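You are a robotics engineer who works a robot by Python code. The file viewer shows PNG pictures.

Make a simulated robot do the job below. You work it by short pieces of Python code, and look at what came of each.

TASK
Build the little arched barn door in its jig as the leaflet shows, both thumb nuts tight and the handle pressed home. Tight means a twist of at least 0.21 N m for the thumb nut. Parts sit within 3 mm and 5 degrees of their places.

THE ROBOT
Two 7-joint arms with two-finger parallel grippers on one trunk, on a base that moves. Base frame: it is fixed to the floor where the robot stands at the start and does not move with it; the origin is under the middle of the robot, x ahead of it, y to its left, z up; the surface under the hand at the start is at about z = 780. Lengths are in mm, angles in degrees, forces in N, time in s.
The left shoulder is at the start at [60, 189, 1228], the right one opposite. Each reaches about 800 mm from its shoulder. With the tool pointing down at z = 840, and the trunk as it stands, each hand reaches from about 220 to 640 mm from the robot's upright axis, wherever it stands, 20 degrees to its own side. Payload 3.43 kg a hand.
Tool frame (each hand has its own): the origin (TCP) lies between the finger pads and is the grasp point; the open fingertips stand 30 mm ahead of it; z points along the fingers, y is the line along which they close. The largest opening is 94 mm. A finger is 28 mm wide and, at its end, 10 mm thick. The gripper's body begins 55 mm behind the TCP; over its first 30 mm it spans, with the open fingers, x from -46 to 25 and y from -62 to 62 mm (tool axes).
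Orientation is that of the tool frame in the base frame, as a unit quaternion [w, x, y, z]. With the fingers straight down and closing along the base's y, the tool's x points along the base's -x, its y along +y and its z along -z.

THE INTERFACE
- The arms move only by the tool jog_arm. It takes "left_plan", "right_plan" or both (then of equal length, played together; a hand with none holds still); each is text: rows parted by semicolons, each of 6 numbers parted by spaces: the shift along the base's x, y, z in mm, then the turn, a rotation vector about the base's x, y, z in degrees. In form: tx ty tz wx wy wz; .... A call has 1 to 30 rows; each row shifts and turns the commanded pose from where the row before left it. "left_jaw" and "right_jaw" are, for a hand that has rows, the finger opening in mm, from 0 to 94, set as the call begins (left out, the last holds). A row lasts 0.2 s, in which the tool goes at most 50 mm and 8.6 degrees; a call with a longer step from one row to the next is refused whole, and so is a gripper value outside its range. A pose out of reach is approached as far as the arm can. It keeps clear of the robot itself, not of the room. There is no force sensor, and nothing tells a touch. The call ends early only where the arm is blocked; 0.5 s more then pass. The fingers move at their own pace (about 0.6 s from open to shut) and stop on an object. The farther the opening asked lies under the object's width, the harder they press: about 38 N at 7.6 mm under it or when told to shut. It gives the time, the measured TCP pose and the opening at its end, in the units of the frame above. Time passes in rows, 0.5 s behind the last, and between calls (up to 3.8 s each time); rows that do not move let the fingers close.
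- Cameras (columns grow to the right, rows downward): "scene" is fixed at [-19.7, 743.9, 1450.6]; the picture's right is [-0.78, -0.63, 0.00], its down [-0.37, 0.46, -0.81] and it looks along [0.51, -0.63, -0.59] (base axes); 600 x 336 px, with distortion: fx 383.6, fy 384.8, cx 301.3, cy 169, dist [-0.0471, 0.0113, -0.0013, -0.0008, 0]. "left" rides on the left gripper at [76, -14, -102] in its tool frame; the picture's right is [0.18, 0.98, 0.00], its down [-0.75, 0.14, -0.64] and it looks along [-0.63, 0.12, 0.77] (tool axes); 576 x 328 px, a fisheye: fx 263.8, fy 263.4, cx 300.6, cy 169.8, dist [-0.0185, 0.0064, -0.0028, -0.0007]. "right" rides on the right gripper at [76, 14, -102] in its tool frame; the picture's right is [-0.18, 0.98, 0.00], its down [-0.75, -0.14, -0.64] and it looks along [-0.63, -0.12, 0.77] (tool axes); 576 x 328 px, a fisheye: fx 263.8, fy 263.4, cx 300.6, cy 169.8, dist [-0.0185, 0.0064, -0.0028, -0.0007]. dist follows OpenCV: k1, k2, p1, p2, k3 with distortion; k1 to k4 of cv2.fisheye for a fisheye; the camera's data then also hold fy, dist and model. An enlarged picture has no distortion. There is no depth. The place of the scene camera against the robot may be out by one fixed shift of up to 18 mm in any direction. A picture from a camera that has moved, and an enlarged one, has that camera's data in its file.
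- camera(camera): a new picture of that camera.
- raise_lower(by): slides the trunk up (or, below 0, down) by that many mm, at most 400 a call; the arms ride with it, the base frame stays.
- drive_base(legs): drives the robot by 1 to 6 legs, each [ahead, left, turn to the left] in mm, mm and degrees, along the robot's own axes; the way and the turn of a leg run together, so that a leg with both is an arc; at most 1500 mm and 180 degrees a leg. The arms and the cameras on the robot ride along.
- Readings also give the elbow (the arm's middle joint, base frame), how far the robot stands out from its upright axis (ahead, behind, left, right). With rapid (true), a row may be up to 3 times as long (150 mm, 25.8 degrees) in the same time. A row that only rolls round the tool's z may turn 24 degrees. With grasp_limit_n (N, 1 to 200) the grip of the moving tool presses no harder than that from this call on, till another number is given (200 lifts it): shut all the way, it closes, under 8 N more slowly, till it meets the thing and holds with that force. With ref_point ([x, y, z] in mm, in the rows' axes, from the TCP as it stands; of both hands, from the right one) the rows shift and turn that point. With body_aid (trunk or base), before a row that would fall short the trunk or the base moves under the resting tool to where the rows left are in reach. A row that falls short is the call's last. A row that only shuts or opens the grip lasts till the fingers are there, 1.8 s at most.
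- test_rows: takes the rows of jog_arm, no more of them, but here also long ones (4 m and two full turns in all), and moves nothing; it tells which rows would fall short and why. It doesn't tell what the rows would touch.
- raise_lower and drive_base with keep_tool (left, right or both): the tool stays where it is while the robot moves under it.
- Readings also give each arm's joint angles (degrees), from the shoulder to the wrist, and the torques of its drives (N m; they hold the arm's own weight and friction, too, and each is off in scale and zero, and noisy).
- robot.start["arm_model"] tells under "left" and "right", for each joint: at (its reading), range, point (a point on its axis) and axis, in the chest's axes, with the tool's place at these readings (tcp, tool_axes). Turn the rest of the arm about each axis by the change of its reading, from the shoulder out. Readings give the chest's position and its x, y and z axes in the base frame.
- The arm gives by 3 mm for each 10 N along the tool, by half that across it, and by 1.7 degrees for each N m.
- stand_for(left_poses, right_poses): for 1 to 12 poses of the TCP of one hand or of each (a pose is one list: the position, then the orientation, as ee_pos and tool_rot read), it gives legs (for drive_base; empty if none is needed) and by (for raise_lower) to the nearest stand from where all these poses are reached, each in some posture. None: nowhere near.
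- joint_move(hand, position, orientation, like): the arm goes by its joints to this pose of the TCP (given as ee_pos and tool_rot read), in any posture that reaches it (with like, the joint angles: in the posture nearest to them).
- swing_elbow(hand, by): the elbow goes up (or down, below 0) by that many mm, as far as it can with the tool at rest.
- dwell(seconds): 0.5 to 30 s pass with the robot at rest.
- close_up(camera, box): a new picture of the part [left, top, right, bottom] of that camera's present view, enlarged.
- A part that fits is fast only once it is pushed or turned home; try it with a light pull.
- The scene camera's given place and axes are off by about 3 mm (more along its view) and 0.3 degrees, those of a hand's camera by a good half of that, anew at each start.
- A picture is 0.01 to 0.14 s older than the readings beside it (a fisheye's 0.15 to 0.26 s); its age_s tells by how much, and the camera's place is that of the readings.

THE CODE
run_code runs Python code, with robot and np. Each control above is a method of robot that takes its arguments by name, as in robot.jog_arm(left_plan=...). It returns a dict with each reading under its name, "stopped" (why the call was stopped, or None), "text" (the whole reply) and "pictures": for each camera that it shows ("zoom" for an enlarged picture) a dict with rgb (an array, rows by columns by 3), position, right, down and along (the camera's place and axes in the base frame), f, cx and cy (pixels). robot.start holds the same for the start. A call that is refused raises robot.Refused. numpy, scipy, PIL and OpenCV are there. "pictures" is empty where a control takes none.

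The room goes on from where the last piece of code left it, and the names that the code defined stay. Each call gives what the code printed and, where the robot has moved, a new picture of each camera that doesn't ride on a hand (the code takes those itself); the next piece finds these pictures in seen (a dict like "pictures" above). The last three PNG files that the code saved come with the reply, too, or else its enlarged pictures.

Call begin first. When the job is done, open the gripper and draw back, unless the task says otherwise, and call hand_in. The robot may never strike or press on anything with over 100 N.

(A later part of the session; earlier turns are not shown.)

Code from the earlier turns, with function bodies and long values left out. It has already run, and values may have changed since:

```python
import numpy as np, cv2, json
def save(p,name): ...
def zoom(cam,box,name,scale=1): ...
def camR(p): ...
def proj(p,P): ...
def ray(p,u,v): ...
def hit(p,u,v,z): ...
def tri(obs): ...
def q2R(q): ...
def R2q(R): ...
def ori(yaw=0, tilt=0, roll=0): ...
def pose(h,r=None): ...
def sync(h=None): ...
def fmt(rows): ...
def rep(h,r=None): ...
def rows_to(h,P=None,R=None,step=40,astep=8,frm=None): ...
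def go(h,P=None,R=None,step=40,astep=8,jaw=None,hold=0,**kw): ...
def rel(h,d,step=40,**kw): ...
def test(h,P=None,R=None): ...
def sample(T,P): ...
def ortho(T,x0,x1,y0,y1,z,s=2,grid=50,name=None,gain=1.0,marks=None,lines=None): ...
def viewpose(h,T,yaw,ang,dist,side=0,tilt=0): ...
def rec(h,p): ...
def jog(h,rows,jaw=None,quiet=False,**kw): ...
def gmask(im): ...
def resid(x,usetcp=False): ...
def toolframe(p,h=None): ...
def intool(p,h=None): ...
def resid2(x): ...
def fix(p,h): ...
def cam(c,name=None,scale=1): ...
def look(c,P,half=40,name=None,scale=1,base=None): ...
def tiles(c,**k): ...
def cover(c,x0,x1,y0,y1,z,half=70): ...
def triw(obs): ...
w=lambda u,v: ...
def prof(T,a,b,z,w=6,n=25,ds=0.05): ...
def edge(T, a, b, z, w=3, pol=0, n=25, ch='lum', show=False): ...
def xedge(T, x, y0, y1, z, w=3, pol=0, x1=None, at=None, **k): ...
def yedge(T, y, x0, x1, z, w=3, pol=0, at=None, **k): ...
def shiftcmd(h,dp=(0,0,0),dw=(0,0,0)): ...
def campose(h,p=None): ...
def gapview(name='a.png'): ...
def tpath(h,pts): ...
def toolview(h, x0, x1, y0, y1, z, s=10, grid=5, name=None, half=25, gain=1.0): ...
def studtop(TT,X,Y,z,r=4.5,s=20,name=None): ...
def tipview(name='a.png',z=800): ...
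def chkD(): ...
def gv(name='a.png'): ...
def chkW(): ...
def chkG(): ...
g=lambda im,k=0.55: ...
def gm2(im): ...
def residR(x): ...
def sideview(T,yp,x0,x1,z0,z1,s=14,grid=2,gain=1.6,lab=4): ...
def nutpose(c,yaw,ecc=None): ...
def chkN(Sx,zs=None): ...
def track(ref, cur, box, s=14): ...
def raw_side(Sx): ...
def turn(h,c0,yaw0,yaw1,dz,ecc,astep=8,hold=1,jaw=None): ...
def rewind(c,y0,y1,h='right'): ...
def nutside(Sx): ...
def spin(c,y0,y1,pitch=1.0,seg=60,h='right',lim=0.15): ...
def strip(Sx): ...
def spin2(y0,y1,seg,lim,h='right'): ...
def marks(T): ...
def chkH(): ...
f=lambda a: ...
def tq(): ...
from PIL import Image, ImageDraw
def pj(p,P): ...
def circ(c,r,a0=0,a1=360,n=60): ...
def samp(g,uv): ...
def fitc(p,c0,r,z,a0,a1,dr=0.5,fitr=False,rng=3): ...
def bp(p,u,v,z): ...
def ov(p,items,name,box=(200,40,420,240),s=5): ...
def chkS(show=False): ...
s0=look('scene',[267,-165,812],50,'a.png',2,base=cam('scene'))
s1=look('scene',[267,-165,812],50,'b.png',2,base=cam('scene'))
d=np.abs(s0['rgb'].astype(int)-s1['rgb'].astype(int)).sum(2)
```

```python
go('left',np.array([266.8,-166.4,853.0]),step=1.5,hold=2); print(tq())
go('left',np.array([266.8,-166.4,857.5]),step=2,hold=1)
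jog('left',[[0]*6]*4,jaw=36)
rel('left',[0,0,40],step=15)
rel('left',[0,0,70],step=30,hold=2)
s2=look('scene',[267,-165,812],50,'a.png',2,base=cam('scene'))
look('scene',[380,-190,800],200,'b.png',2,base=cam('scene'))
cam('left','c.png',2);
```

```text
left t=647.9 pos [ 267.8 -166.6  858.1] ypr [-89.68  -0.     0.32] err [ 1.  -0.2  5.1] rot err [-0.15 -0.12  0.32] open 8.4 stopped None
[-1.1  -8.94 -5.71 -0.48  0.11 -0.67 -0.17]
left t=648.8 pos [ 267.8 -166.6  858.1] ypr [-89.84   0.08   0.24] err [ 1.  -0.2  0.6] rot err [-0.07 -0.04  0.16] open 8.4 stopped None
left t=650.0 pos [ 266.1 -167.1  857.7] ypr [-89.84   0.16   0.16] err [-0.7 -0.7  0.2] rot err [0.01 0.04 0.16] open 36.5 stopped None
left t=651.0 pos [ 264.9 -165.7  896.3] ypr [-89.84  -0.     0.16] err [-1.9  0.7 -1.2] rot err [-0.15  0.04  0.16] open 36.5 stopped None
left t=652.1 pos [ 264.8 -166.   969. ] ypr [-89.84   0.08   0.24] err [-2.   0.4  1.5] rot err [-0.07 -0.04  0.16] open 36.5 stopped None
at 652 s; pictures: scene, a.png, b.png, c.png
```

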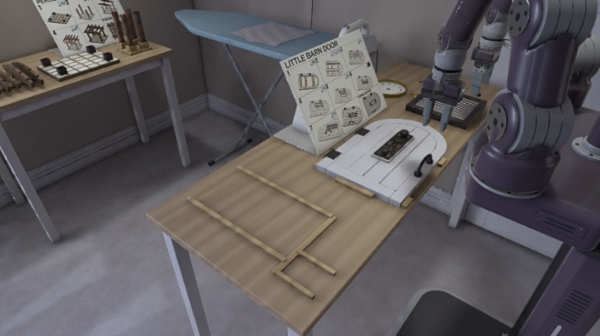

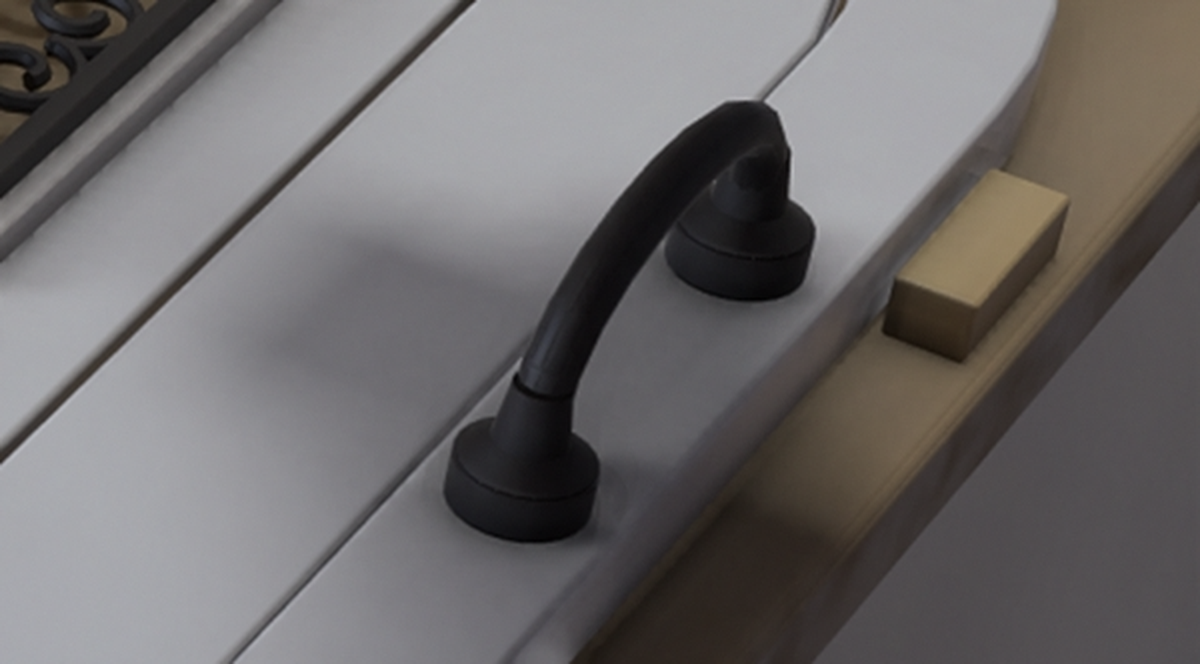

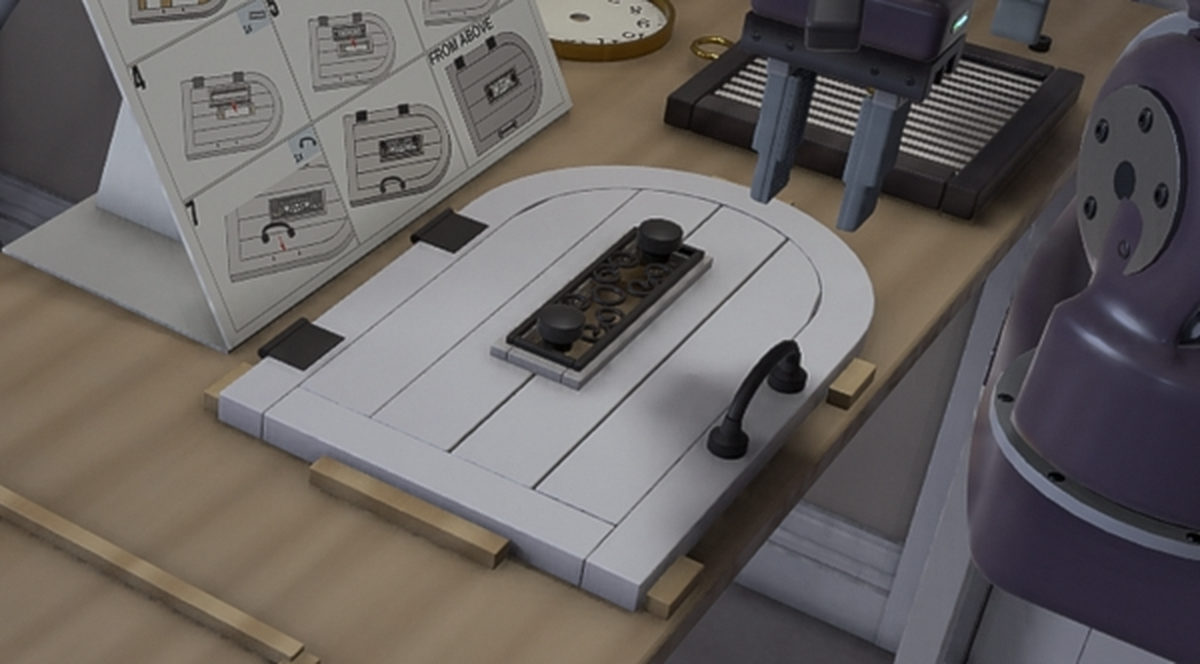

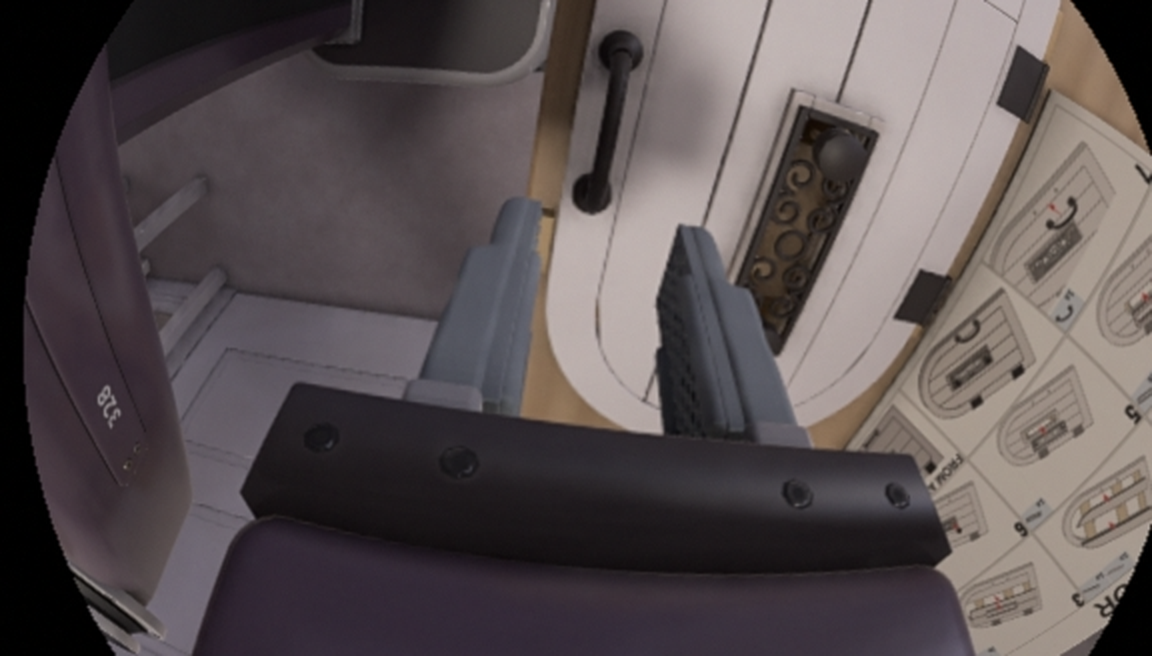

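```python
rel('left',[0,90,50],step=30,hold=2)
sb=cam('scene')
r=robot.close_up(camera='scene',box=[290,40,400,160]); z=r['pictures']['zoom']['rgb']; Image.fromarray(z).resize((z.shape[1]*2,z.shape[0]*2),Image.BICUBIC).save('a.png')
look('scene',[385,-190,810],70,'b.png',2,base=sb)
st=robot.start['pictures']['scene']['rgb']
Image.fromarray(np.vstack([st,sb['rgb']])).resize((1200,1344),Image.BICUBIC).save('c.png')
```

```text
left t=653.6 pos [ 266.1  -76.7 1017.1] ypr [-89.84   0.08   0.24] err [-0.7 -0.3 -0.4] rot err [-0.07 -0.04  0.16] open 36.5 stopped None
at 654 s; pictures: scene, a.png, b.png, c.png
```

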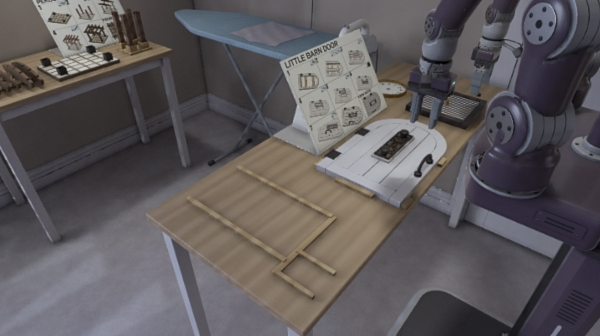

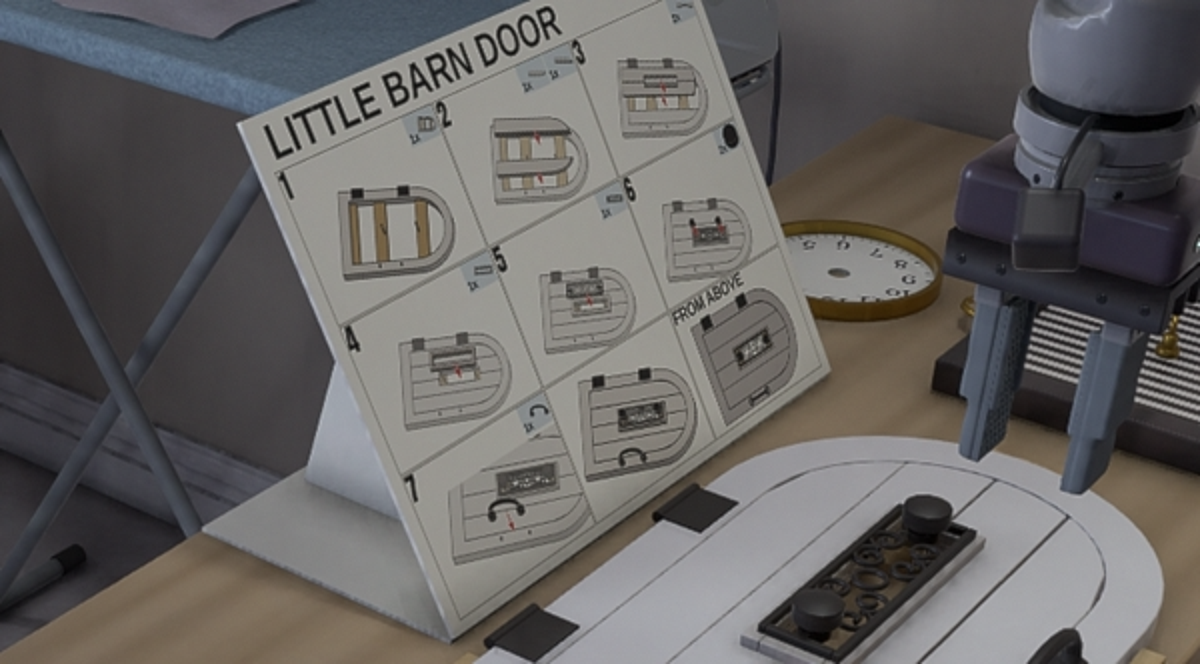

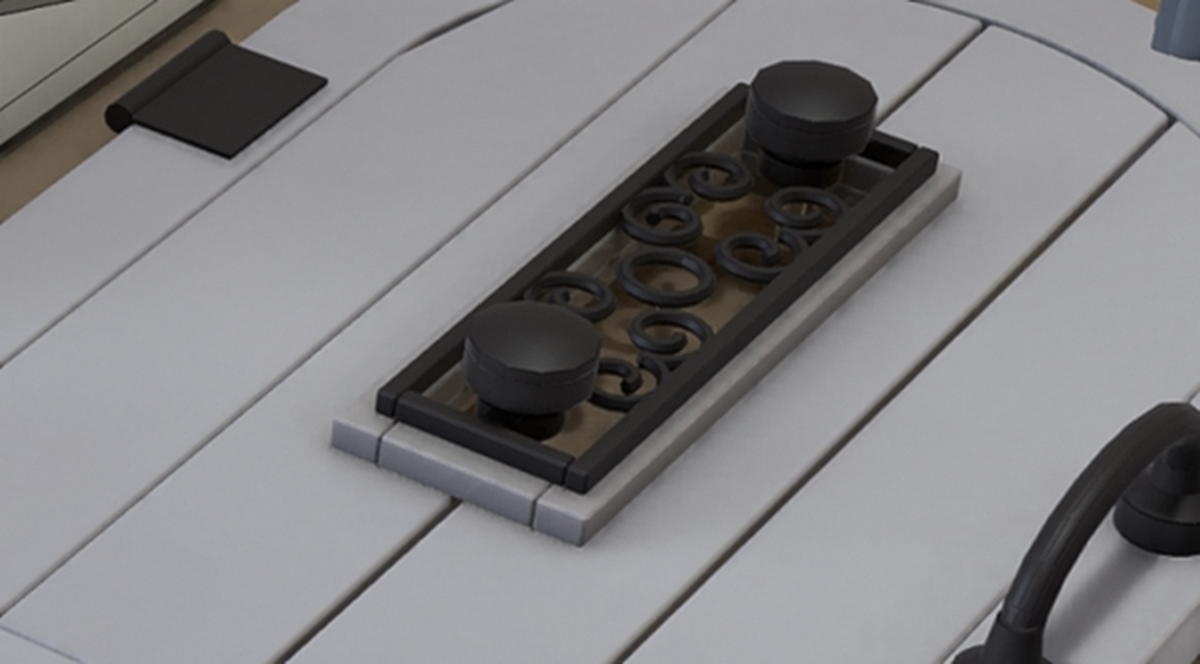

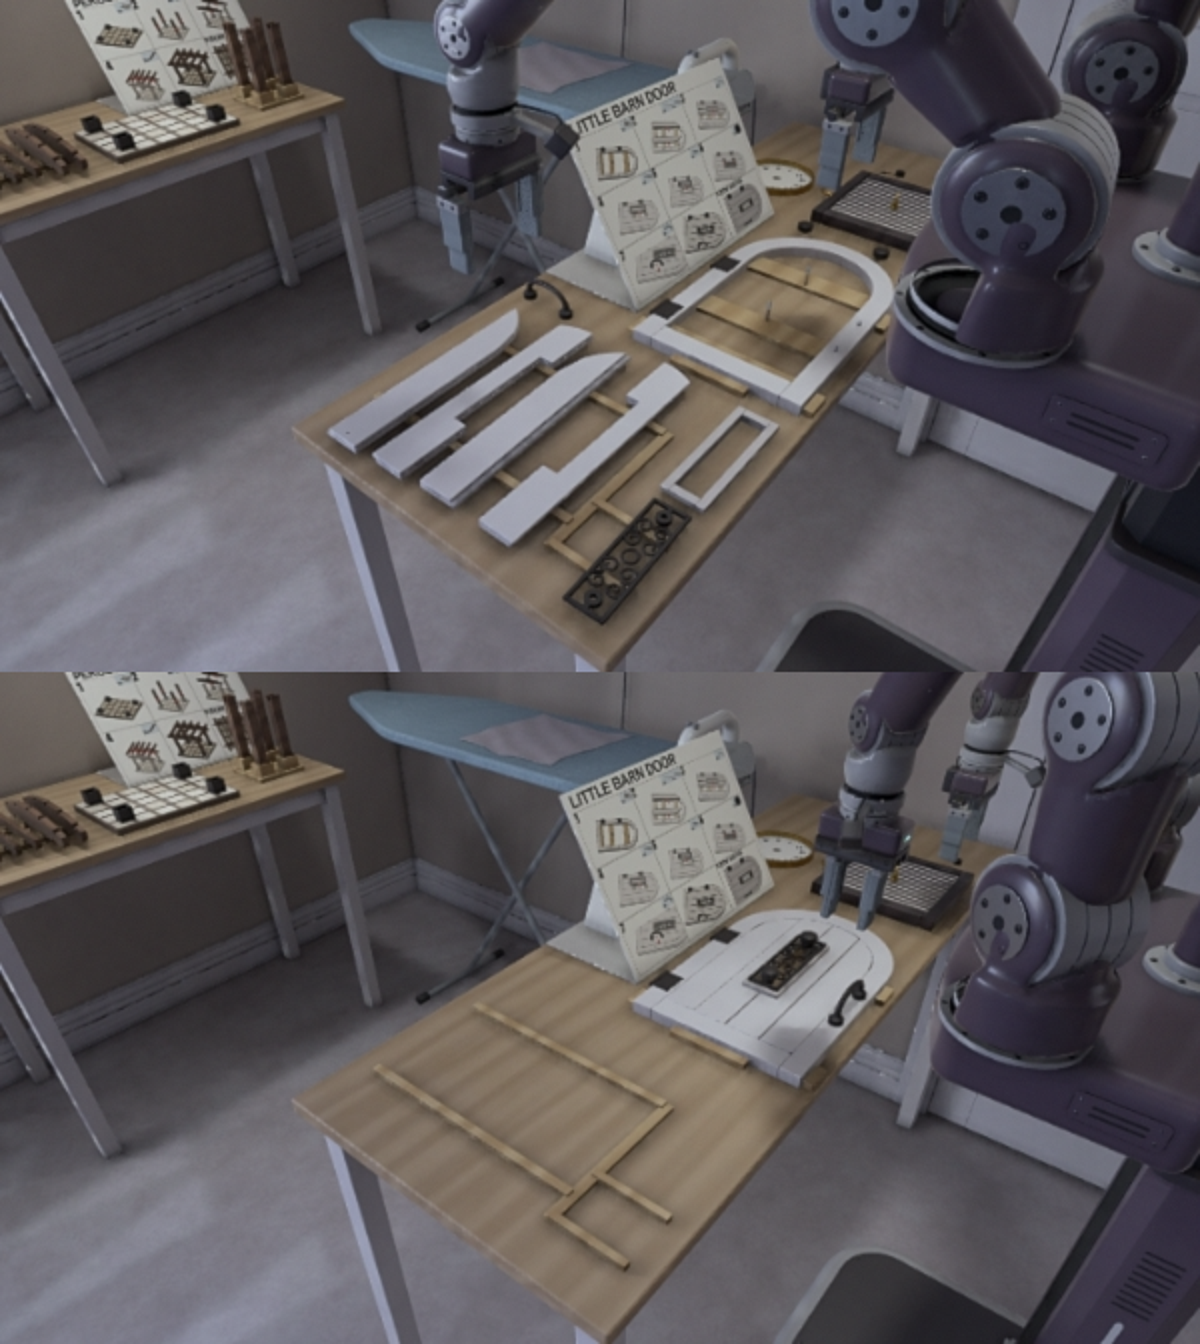

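Request:
hand_in()

```text
Handed in.
```

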